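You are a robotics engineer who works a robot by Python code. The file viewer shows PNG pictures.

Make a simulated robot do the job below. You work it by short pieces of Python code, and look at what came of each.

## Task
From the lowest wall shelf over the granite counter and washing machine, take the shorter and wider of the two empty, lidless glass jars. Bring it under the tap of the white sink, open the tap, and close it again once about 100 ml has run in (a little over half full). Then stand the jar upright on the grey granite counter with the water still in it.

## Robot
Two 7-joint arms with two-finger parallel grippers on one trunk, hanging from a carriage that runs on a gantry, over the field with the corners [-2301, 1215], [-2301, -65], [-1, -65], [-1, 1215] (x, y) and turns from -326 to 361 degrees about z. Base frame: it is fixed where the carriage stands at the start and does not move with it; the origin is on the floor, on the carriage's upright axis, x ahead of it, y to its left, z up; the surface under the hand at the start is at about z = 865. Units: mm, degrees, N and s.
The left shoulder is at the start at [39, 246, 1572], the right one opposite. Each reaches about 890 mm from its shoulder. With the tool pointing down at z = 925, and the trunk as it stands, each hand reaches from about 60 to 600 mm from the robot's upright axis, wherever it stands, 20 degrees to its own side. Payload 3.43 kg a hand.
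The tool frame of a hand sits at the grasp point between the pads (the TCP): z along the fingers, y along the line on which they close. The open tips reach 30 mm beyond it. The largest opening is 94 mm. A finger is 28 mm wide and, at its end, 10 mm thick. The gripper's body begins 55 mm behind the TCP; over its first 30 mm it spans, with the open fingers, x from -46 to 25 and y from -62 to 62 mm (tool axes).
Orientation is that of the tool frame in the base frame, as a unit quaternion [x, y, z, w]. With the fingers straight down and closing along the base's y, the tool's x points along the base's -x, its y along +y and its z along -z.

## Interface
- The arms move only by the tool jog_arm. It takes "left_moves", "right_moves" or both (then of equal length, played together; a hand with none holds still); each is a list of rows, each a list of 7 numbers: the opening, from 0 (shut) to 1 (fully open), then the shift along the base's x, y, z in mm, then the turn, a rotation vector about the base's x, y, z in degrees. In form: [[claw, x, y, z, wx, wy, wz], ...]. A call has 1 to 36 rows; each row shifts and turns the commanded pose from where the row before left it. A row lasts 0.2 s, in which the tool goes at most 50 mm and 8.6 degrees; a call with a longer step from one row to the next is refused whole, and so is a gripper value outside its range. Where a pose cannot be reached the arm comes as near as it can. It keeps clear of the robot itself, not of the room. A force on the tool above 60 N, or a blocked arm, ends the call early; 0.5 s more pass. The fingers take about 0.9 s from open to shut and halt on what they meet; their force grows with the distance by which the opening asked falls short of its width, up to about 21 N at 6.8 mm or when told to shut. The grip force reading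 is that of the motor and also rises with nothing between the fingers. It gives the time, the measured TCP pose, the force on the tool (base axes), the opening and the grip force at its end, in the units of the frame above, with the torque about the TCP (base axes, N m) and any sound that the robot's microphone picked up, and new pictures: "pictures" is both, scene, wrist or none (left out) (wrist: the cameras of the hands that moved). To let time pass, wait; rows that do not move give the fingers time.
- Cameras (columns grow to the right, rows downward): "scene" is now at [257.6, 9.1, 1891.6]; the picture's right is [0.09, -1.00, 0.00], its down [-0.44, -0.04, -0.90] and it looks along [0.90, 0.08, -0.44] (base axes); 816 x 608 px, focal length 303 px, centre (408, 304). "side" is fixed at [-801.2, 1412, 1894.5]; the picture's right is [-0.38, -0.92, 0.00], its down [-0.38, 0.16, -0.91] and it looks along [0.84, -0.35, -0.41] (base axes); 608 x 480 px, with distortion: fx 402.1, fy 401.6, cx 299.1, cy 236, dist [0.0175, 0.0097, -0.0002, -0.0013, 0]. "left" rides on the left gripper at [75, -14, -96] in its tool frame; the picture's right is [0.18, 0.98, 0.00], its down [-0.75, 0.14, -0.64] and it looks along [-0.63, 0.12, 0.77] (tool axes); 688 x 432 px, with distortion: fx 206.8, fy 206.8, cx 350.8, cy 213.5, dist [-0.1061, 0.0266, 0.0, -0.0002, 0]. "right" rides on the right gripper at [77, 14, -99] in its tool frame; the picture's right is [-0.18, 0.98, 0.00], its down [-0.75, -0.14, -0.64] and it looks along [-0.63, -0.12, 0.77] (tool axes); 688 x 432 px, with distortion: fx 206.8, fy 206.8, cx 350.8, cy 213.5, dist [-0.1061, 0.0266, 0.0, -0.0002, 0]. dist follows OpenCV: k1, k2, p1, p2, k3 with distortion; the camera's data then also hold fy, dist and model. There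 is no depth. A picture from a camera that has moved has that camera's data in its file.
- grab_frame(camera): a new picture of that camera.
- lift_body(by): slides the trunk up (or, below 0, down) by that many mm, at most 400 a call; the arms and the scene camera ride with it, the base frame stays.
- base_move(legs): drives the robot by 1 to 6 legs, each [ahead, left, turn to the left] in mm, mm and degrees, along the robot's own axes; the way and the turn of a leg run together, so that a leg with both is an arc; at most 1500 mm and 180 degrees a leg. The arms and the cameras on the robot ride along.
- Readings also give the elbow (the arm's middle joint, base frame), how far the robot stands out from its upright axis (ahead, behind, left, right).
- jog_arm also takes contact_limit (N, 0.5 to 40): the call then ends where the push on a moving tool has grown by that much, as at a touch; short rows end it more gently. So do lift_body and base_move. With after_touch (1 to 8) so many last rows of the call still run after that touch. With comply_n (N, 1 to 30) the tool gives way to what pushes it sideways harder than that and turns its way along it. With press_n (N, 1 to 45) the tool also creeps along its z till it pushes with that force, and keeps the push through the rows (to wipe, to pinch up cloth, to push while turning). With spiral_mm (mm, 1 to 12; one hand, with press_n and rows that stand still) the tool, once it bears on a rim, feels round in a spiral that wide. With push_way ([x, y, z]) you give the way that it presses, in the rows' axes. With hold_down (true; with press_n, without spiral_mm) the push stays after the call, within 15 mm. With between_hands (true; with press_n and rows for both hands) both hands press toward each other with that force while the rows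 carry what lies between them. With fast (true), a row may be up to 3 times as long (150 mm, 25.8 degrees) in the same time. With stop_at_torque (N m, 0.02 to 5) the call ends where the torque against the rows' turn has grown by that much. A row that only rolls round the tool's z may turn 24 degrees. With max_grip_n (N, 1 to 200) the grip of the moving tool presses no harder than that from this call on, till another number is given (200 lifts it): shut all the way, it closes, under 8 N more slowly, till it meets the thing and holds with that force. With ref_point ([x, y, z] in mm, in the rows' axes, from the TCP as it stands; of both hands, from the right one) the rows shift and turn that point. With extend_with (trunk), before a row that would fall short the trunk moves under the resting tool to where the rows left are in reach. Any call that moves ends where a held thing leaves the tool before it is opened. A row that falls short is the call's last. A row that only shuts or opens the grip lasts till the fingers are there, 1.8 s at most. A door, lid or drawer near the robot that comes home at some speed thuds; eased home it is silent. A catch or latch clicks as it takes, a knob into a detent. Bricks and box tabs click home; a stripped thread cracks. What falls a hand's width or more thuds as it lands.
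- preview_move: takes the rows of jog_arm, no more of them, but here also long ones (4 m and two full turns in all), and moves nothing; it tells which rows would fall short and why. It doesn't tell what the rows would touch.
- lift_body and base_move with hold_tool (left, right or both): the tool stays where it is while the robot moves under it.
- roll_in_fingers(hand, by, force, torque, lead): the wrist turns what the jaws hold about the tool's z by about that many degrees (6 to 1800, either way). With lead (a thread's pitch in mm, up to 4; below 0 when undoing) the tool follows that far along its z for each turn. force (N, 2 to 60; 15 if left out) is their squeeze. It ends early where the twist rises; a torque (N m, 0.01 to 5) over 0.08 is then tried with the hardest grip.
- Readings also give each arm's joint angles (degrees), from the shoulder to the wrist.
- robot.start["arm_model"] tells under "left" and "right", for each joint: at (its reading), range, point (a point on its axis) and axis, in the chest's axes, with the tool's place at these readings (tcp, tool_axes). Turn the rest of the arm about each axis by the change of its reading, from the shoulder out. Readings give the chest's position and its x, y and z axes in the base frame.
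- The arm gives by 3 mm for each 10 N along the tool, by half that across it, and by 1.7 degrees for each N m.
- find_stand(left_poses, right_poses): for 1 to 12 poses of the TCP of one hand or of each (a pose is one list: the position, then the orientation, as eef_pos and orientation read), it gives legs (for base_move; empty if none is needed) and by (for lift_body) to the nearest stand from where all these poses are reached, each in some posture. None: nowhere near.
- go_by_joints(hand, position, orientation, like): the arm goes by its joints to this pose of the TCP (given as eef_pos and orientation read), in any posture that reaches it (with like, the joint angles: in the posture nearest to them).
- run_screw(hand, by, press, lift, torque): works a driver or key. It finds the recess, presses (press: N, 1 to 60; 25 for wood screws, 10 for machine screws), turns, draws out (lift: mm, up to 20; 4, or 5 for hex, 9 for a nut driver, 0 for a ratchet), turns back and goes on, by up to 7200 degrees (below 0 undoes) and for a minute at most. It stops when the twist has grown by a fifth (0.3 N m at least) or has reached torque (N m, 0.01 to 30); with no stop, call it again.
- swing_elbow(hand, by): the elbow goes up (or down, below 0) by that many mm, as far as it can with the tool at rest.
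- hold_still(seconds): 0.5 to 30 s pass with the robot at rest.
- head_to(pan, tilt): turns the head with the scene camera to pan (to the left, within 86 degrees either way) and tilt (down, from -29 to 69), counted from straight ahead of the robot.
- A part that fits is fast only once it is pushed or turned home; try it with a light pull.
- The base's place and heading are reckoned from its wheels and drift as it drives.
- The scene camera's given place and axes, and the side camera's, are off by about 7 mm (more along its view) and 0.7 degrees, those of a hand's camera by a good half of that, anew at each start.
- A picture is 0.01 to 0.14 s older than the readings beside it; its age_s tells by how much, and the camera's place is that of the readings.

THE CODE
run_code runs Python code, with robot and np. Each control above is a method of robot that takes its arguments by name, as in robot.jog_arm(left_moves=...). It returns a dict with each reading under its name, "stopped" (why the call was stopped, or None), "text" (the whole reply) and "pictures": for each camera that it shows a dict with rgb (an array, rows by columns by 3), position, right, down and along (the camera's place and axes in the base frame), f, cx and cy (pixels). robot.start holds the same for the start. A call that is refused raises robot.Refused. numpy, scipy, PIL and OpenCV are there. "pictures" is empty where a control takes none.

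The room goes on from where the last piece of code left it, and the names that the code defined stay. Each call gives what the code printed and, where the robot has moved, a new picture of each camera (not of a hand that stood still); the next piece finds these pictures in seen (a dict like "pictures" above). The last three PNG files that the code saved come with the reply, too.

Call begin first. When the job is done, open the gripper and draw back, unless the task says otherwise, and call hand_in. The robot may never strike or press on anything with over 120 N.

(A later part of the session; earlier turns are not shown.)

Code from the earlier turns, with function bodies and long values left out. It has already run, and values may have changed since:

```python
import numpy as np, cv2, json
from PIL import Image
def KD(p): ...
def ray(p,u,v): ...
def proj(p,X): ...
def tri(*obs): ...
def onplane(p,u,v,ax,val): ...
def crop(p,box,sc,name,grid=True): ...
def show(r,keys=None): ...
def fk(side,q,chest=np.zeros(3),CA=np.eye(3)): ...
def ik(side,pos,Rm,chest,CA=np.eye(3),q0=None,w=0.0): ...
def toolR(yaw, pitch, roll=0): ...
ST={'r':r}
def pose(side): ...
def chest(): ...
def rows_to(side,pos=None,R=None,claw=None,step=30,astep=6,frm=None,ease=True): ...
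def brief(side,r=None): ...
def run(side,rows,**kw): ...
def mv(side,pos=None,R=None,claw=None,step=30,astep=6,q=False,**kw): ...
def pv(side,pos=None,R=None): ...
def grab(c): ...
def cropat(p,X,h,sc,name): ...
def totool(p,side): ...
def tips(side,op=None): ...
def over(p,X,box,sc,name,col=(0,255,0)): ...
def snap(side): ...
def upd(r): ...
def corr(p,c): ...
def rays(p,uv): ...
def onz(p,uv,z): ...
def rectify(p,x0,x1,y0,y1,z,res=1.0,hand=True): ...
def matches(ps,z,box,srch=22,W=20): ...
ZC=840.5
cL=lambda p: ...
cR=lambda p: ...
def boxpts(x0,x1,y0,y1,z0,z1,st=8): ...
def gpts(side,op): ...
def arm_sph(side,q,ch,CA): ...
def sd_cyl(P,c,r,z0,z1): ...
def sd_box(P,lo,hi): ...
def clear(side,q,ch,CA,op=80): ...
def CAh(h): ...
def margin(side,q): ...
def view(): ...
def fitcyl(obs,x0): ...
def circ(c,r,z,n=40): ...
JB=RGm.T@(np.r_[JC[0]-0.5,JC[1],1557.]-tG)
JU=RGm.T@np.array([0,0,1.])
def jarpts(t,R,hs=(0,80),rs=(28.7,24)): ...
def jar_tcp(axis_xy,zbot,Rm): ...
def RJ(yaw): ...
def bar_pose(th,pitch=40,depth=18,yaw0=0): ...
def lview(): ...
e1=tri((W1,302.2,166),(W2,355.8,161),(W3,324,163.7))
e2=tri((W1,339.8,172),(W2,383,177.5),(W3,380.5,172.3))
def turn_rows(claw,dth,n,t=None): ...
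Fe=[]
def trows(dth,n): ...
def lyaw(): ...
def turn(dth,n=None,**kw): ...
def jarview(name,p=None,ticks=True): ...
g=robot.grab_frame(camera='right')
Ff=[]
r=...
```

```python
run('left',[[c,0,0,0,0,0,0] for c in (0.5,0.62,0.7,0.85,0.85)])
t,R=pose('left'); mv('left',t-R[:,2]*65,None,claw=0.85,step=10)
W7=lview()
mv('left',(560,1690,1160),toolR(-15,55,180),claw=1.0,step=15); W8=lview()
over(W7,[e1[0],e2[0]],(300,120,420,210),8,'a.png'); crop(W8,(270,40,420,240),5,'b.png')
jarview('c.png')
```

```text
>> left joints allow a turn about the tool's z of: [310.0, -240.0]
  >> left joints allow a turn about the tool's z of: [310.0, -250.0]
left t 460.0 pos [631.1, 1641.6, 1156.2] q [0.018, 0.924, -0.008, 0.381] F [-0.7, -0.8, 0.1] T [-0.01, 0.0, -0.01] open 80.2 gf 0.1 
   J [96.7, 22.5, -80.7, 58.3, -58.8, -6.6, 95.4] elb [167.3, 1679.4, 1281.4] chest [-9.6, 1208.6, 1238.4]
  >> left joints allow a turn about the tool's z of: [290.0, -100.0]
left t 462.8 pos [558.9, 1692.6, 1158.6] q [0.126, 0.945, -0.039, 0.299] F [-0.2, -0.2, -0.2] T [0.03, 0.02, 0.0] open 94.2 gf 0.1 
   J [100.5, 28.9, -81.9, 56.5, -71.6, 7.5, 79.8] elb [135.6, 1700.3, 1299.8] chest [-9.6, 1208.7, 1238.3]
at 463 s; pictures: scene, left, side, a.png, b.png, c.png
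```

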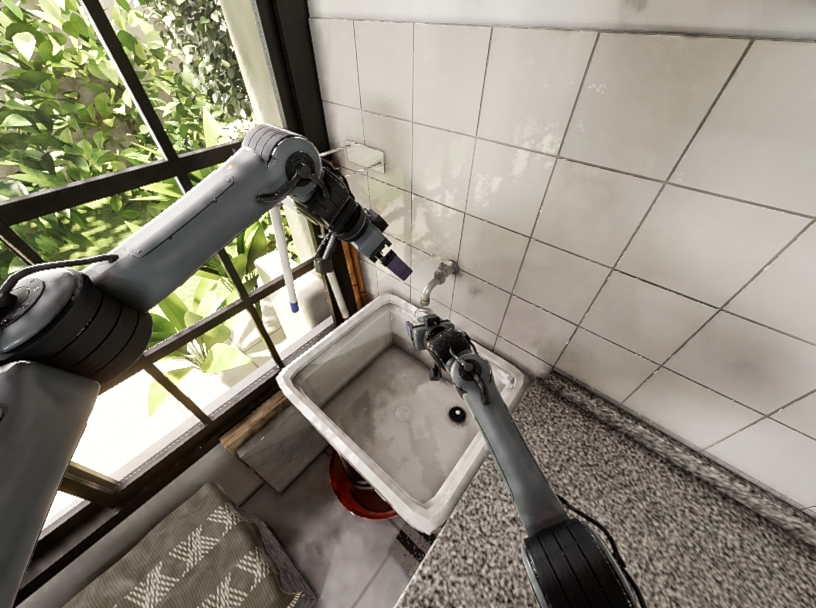

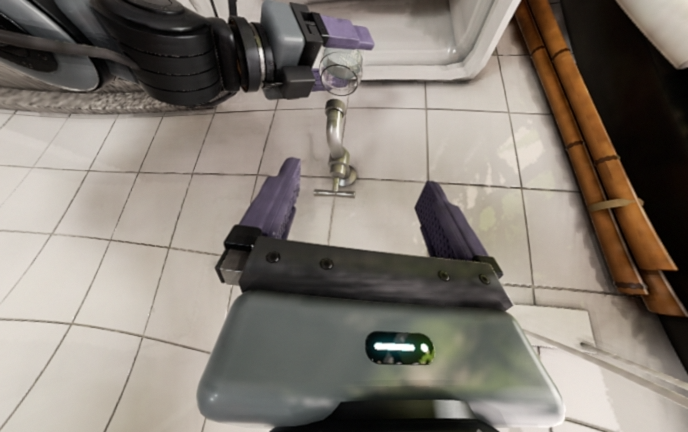

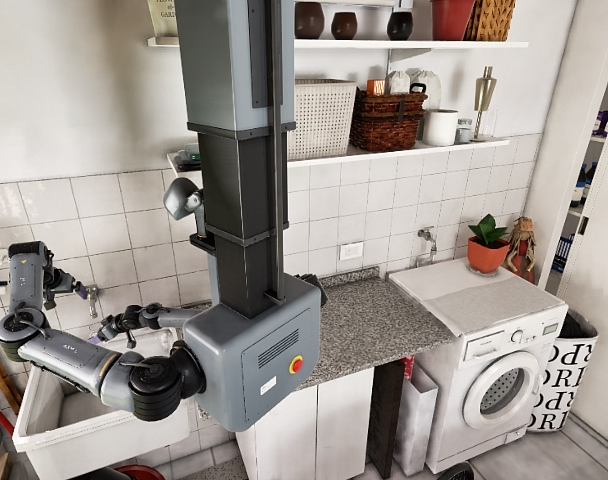

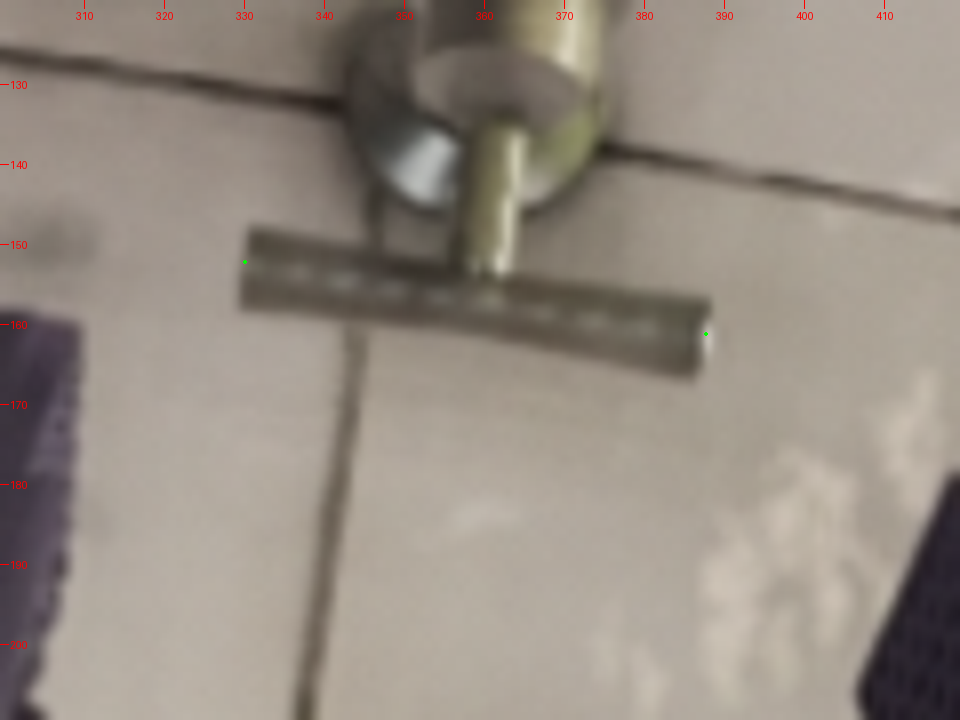

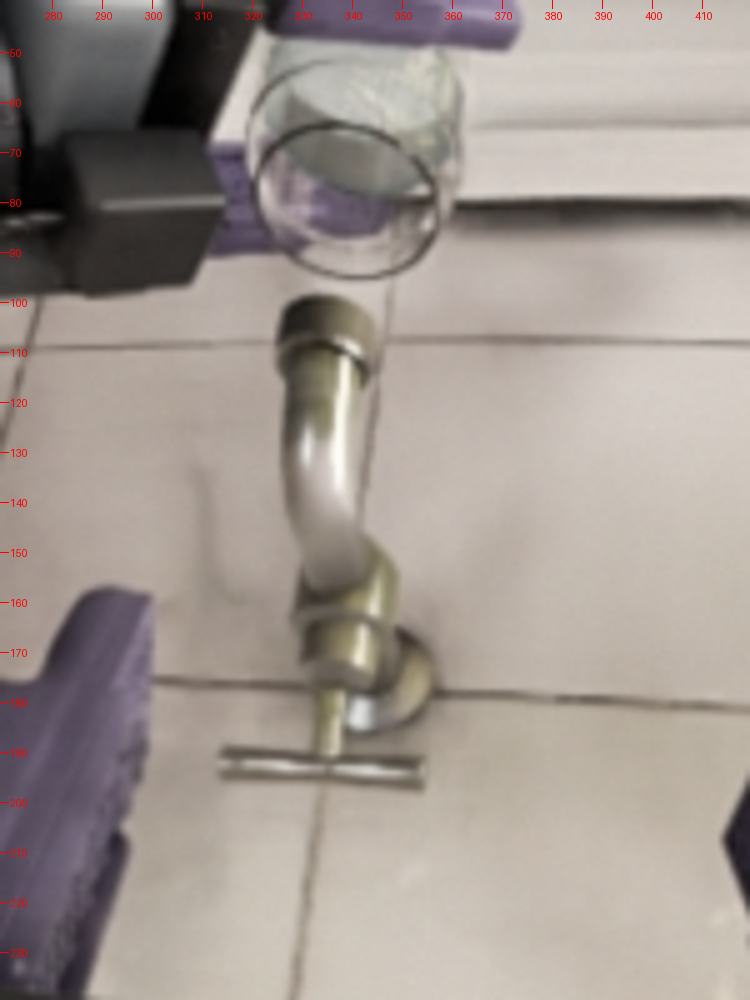

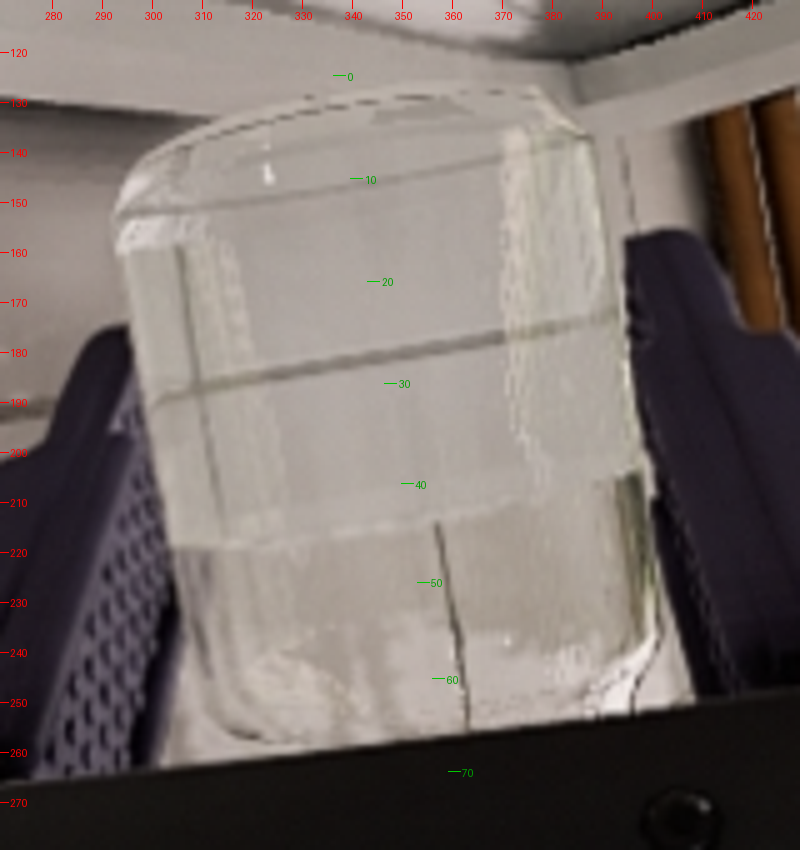

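```python
mv('left',(470,1680,1180),toolR(0,50,180),step=20,q=True)
mv('right',(575,1555,930),RJ(55),step=10)
mv('right',(560,1500,960),RJ(52),step=10,astep=2,q=True)
upd(robot.lift_body(by=150)); brief('right')
Rp=RJ(35); tp=jar_tcp((520,1170),ZC+40,Rp); print(tp)
print(robot.preview_move(right_moves=rows_to('right',tp,Rp,step=30))['text'])
ch,CA=chest(); q,e=ik('right',tp-[0,0,40],Rp,ch,CA,q0=np.array(ST['r']['right_joint angles']),w=0.01); print(q.round(),e,fk('right',q,ch,CA)[2].round())
```

```text
>> left joints allow a turn about the tool's z of: [300.0, -60.0]
  >> right joints allow a turn about the tool's z of: [50.0, -310.0]
right t 468.4 pos [574.5, 1554.5, 929.1] q [-0.409, 0.777, 0.222, 0.423] F [0.2, 0.7, -1.5] T [-0.01, 0.01, -0.02] open 63.8 gf 20.8 
   J [34.0, 0.2, -34.6, 77.1, -14.6, -46.6, 26.4] elb [317.2, 1108.8, 975.7] chest [-9.3, 1207.8, 1240.5]
  >> right joints allow a turn about the tool's z of: [50.0, -320.0]
right t 473.1 pos [559.6, 1500.8, 1109.9] q [-0.387, 0.79, 0.209, 0.427] F [0.0, -0.2, -1.9] T [-0.02, 0.02, -0.02] open 63.8 gf 20.7 
   J [28.1, 4.7, -31.4, 92.6, -17.3, -55.8, 29.5] elb [304.9, 1071.0, 1102.4] chest [-9.0, 1208.5, 1389.3]
[ 514.99515423 1165.89007071  924.9       ]
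every row is in reach
[-16.  37. -25. 104.   8. -23.  32.] 0.014919684649277364 [[ 102. 1070. 1389.]
 [ 134. 1004. 1389.]
 [ 140.  939. 1311.]
 [ 173.  808. 1114.]
 [ 334. 1017. 1006.]
 [ 385. 1074.  989.]
 [ 423. 1100.  959.]]
at 473 s; pictures: scene, right, left, side
```

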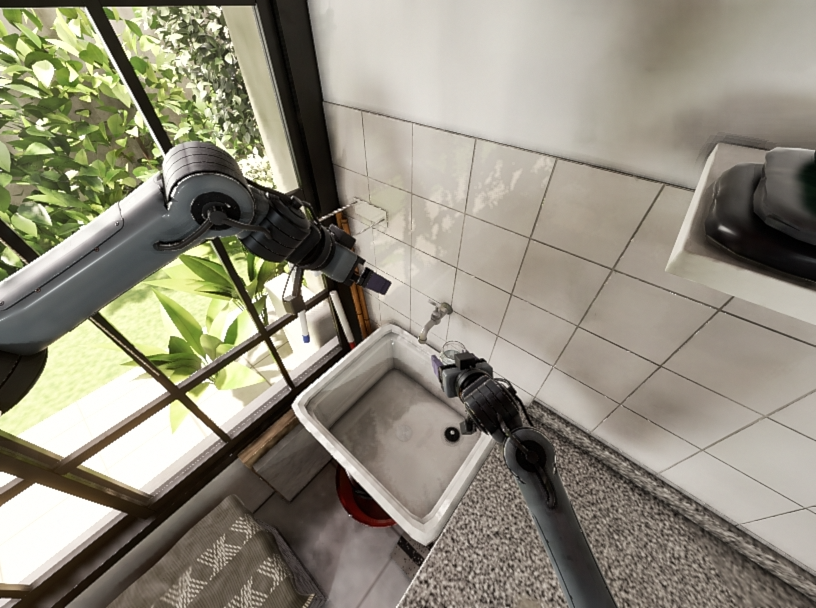

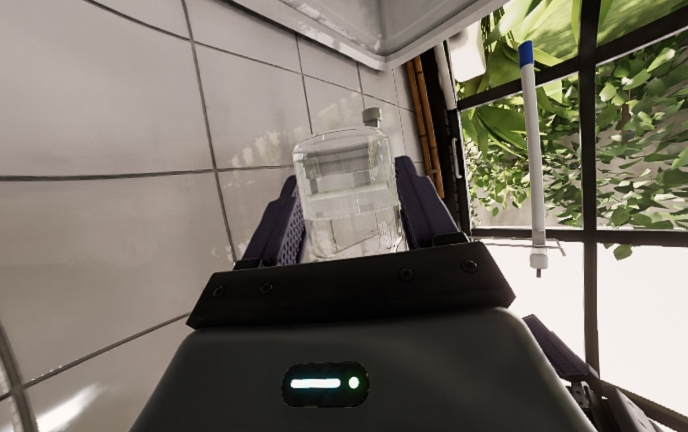

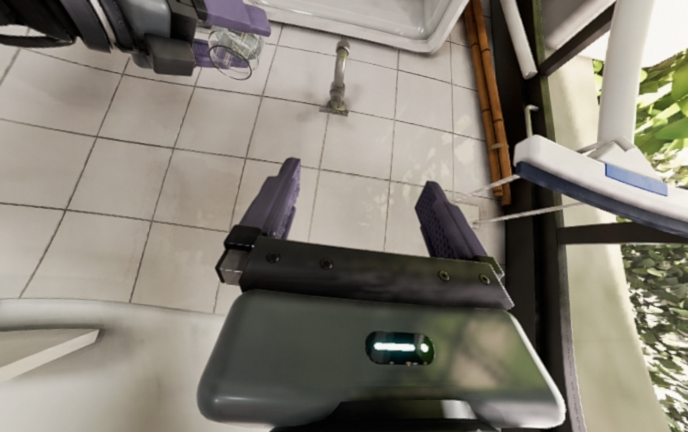

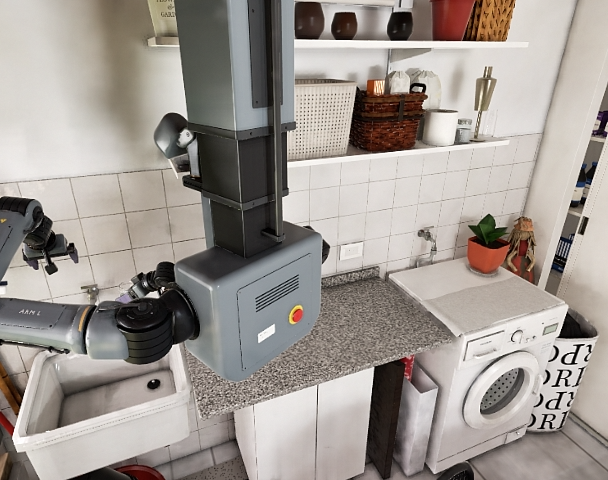

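```python
mv('right',tp,Rp,step=14,astep=2)
upd(robot.head_to(pan=-25,tilt=60))
tp2=jar_tcp((520,1170),ZC+14,Rp); mv('right',tp2,Rp,step=5,astep=1)
r=upd(robot.hold_still(seconds=3)); print(r['right_mean force'])
t,R=pose('right'); print(t+R@JB,R@JU)
jarview('a.png')
```

```text
>> right joints allow a turn about the tool's z of: [170.0, -230.0]
right t 479.7 pos [516.1, 1168.3, 925.3] q [-0.267, 0.839, 0.142, 0.451] F [0.1, 0.6, -1.8] T [-0.03, 0.0, 0.02] open 63.8 gf 20.9 
   J [-17.9, 36.9, -19.8, 111.3, 4.3, -29.0, 32.1] elb [166.1, 804.1, 1119.2] chest [-8.9, 1208.5, 1389.4]
  >> right joints allow a turn about the tool's z of: [170.0, -230.0]
right t 483.5 pos [513.9, 1164.8, 899.8] q [-0.266, 0.839, 0.144, 0.453] F [-0.3, -0.7, -2.1] T [0.03, 0.01, 0.01] open 63.8 gf 20.9 
   J [-17.6, 35.4, -20.9, 106.9, 5.3, -24.9, 30.8] elb [163.9, 809.7, 1112.3] chest [-8.9, 1208.6, 1389.4]
[-0.01, -0.06, -2.03]
[ 519.02818623 1168.90557138  855.61367339] [-2.88581648e-03  2.28865874e-04  9.99995810e-01]
at 487 s; pictures: scene, right, side, a.png
```

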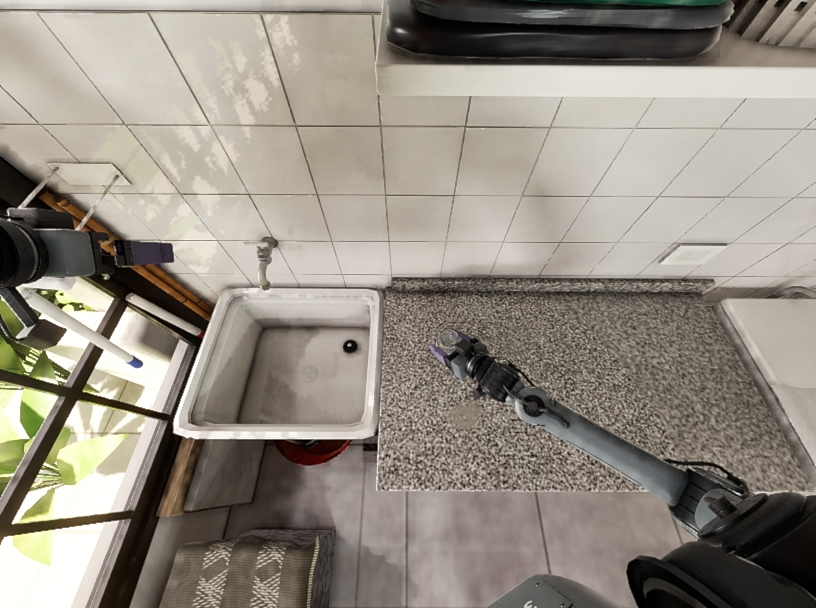

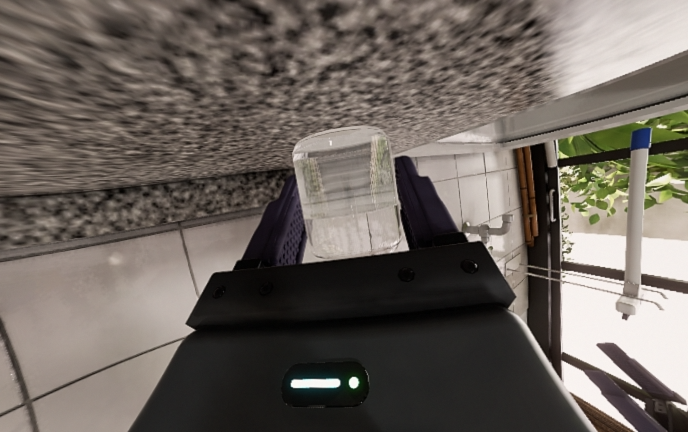

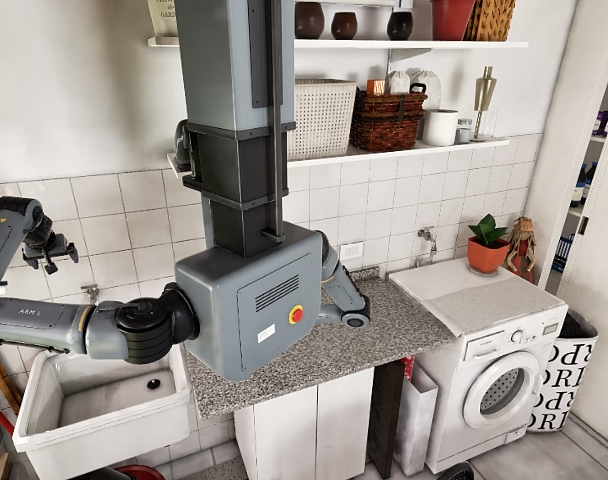

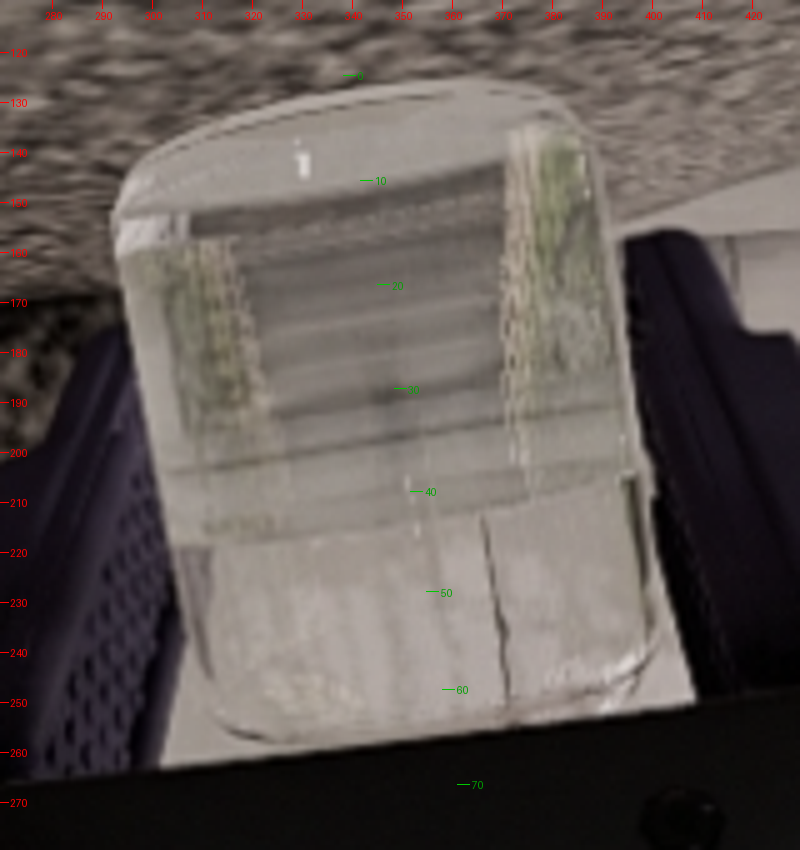

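```python
r=run('right',[[0,0,0,-1.0,0,0,0]]*20,contact_limit=3); brief('right')
r=upd(robot.hold_still(seconds=2)); print(r['right_mean force'],r['right_wrist_torque'])
t,R=pose('right'); print(t+R@JB)
```

```text
STOPPED: stopped in row 20 (right hand): the force on the tool changed by as much as was asked; the commanded pose now lies on the row's line, as far along as the tool got
  >> right joints allow a turn about the tool's z of: [180.0, -230.0]
  >> stopped in row 20 (right hand): the force on the tool changed by as much as was asked; the commanded pose now lies on the row's line, as far along as the tool got
right t 491.1 pos [517.1, 1165.7, 882.3] q [-0.266, 0.839, 0.144, 0.453] F [-0.2, 0.6, 1.5] T [0.05, 0.02, 0.02] open 63.8 gf 21.0 
   J [-16.9, 34.2, -21.8, 103.6, 5.9, -22.5, 30.0] elb [160.2, 814.3, 1106.1] chest [-8.8, 1208.6, 1389.4]
[0.21, 0.31, 0.11] [0.02, 0.02, -0.02]
[ 519.03585078 1168.1205767   836.79532491]
at 493 s; pictures: scene, right, side
```

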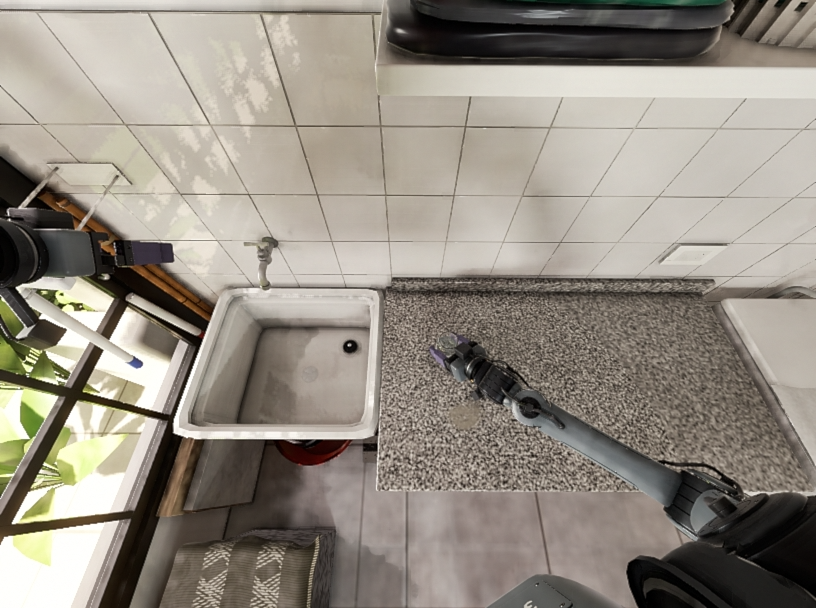

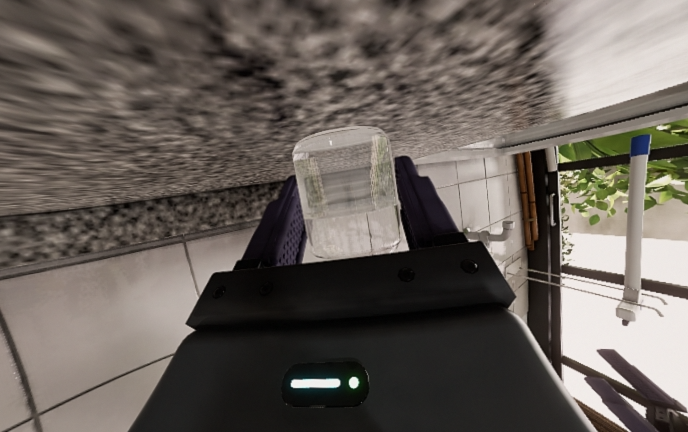

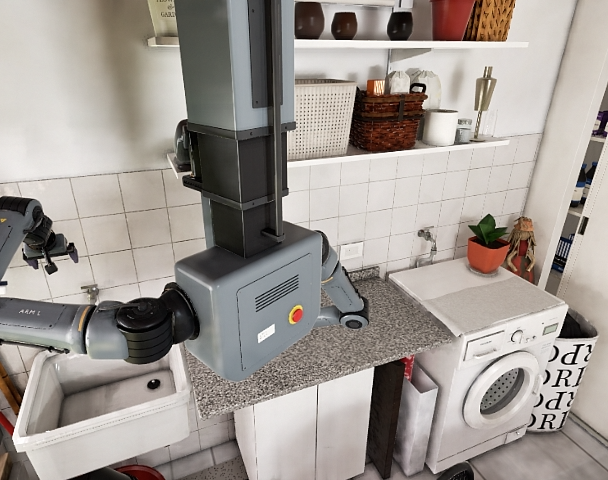

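```python
run('right',[[c,0,0,0,0,0,0] for c in (0.55,0.62,0.68,0.74,0.82,0.9,1,1)]); brief('right')
t,R=pose('right')
print(robot.preview_move(right_moves=rows_to('right',t-R[:,2]*90,None,step=10))['text'])
mv('right',t-R[:,2]*90,None,step=8,contact_limit=5)
upd(robot.hold_still(seconds=1)); Z1=cR(grab('right'))
Image.fromarray(Z1['rgb'][::-1,::-1]).resize((1376,864),Image.BICUBIC).save('a.png')
```

```text
>> right joints allow a turn about the tool's z of: [180.0, -230.0]
right t 495.4 pos [514.0, 1164.1, 881.1] q [-0.266, 0.839, 0.145, 0.453] F [-0.2, -0.8, 0.0] T [0.01, -0.01, 0.02] open 93.6 gf 0.0 
   J [-17.1, 34.3, -21.7, 103.8, 5.9, -22.5, 30.0] elb [162.3, 815.6, 1107.8] chest [-8.8, 1208.6, 1389.4]
every row is in reach
  >> right joints allow a turn about the tool's z of: [170.0, -220.0]
right t 499.8 pos [454.6, 1121.6, 930.8] q [-0.266, 0.839, 0.145, 0.453] F [-0.7, 0.0, 0.6] T [-0.04, 0.0, 0.0] open 93.6 gf 0.0 
   J [-33.1, 41.5, -16.2, 119.9, 10.7, -24.5, 30.7] elb [125.0, 757.0, 1156.9] chest [-8.8, 1208.6, 1389.4]
at 501 s; pictures: scene, right, side, a.png
```

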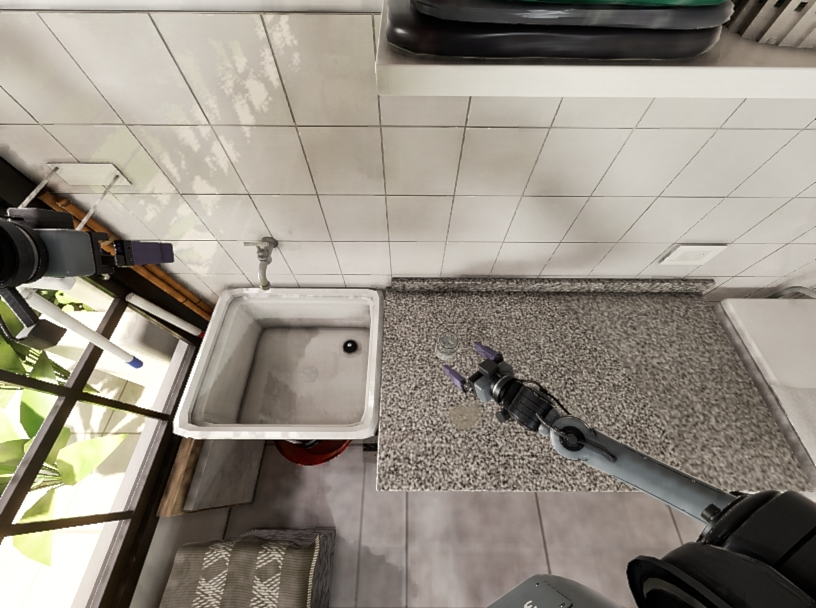

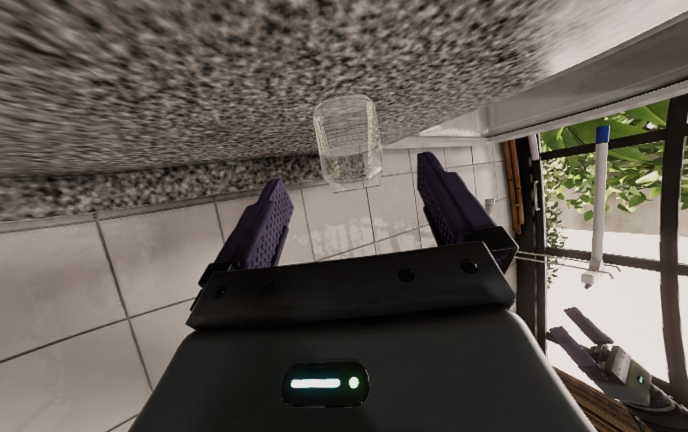

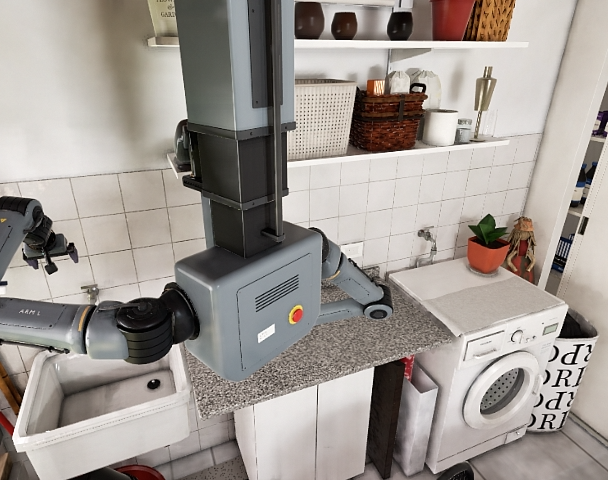

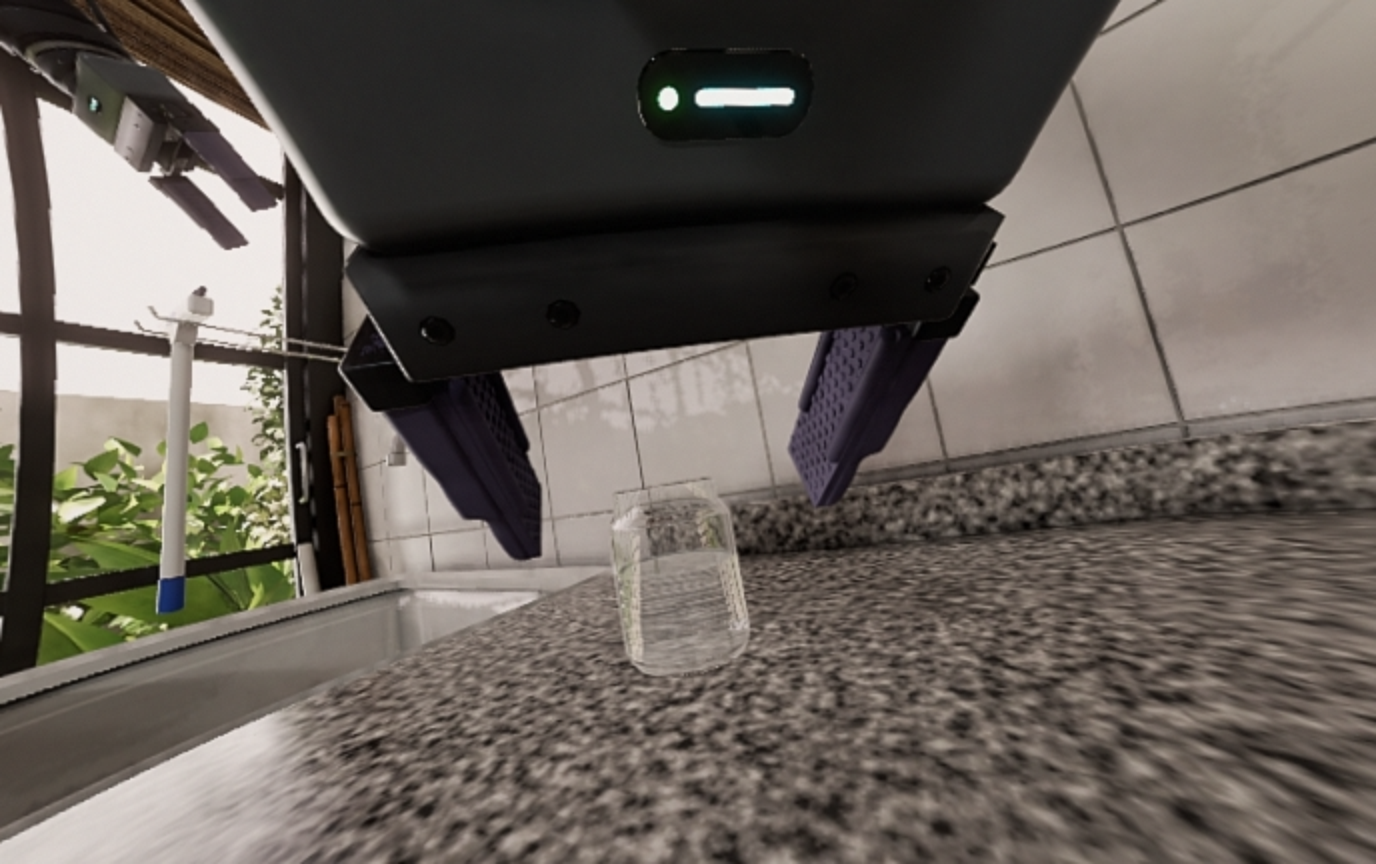

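```python
upd(robot.lift_body(by=170))
upd(robot.base_move(legs=[[-220,0,0]])); brief('left');brief('right')
r=upd(robot.head_to(pan=-45,tilt=25)); Image.fromarray(r['pictures']['scene']['rgb']).save('a.png')
r=upd(robot.head_to(pan=-5,tilt=48)); Z=r['pictures']['scene']
cropat(Z,(520,1168,880),40,10,'b.png'); cropat(Z,(640,1639,1000),50,8,'c.png')
```

```text
left t 505.4 pos [273.2, 1580.5, 1499.4] q [0.001, 0.94, 0.0, 0.342] F [0.3, 0.1, -0.3] T [0.02, 0.01, 0.01] open 94.2 gf 0.2 
   J [98.1, 46.9, -74.9, 93.1, -73.4, -7.5, 109.7] elb [-151.1, 1663.8, 1606.6] chest [-206.7, 1112.7, 1560.0]
right t 505.4 pos [256.2, 1025.2, 1100.9] q [-0.265, 0.839, 0.144, 0.453] F [0.0, 0.2, 0.2] T [0.01, 0.0, 0.02] open 93.6 gf 0.0 
   J [-32.9, 41.9, -16.7, 119.9, 11.2, -24.4, 30.9] elb [-73.3, 661.4, 1326.9] chest [-206.7, 1112.7, 1560.0]
at 508 s; pictures: scene, right, left, side, a.png, b.png, c.png
```

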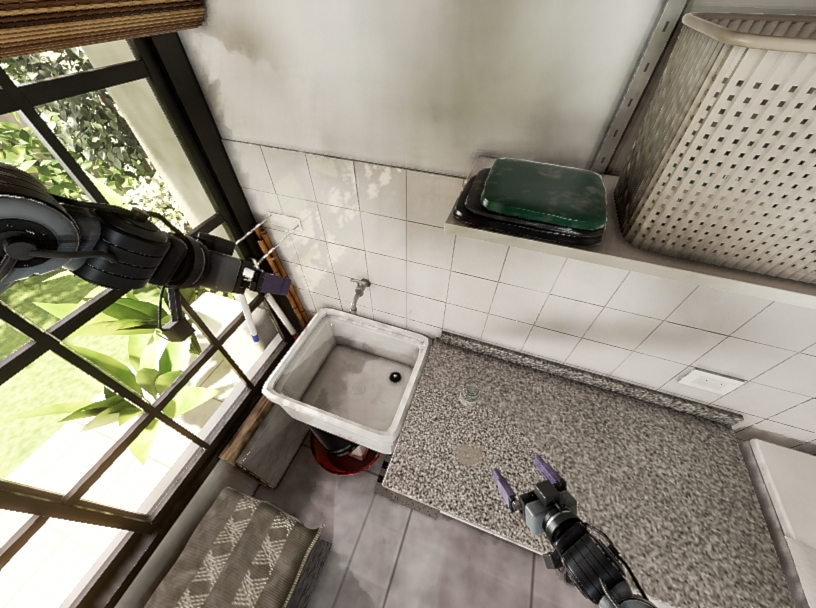

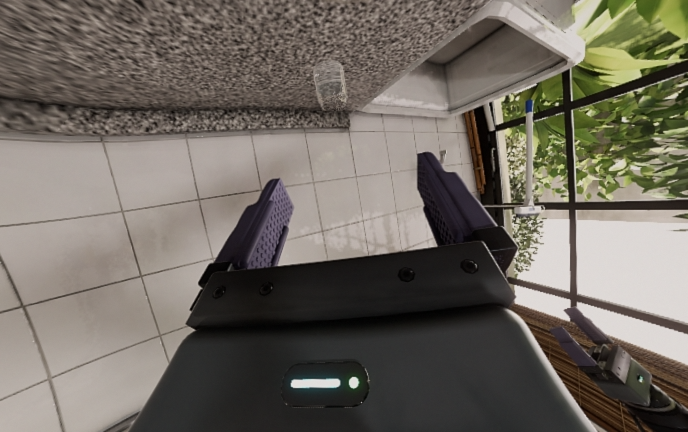

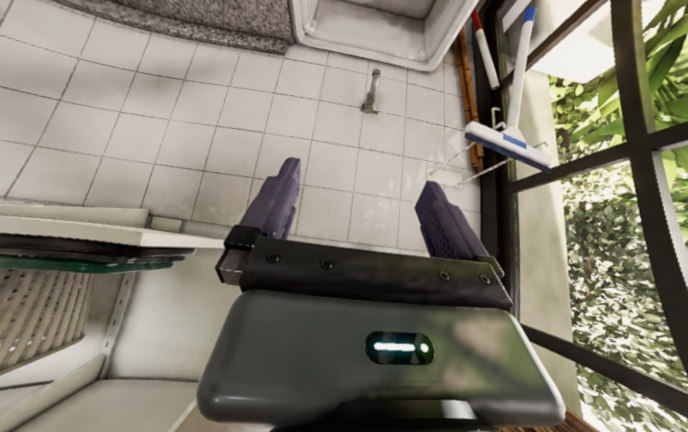

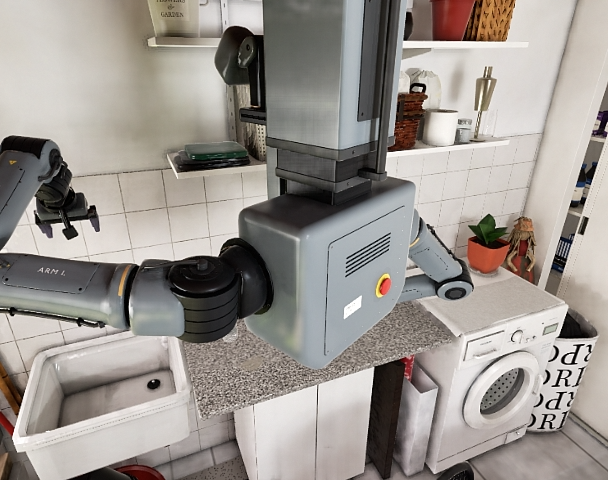

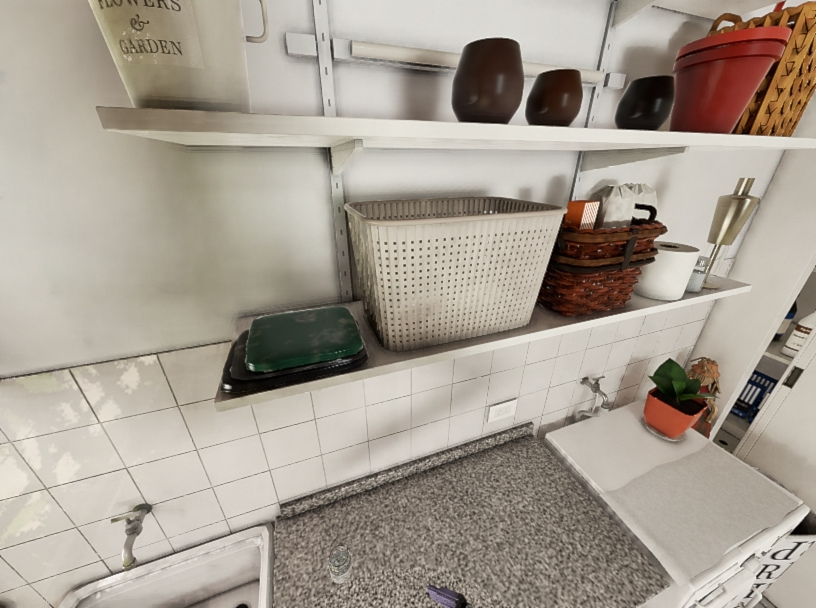

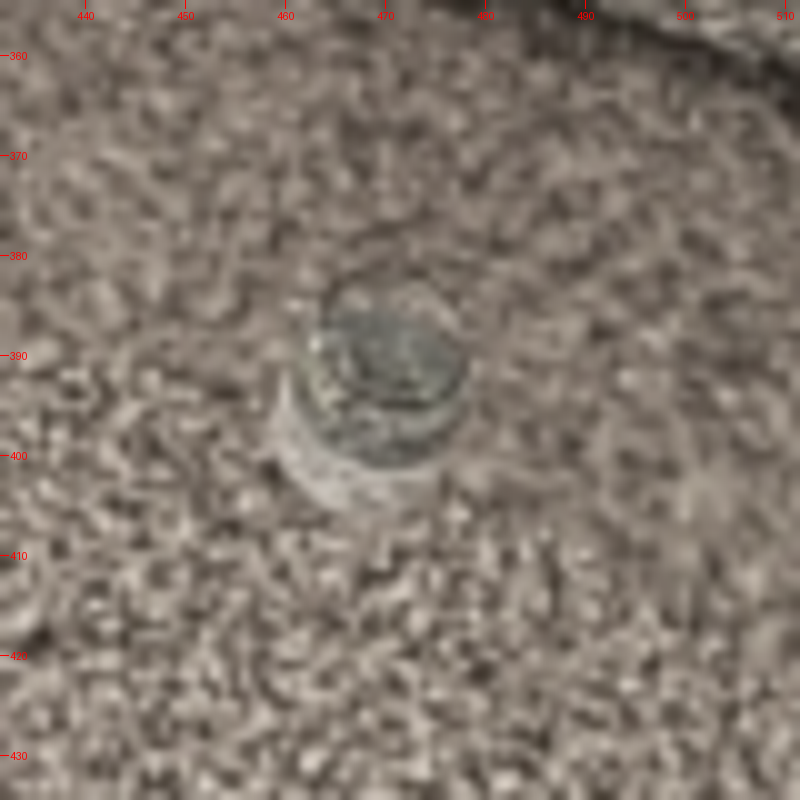

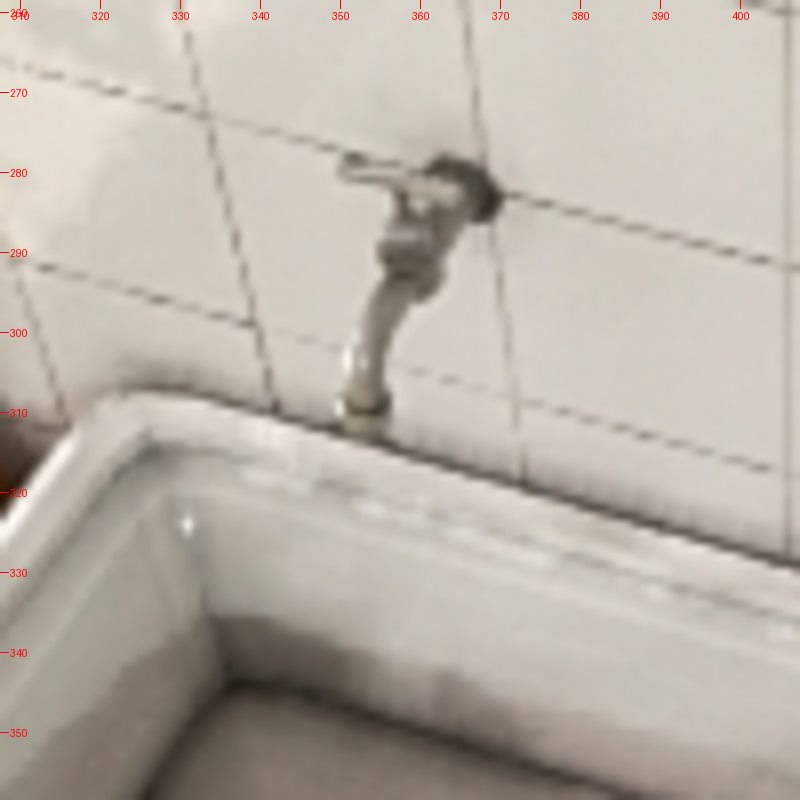

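Request:
hand_in()

```text
Handed in.
```

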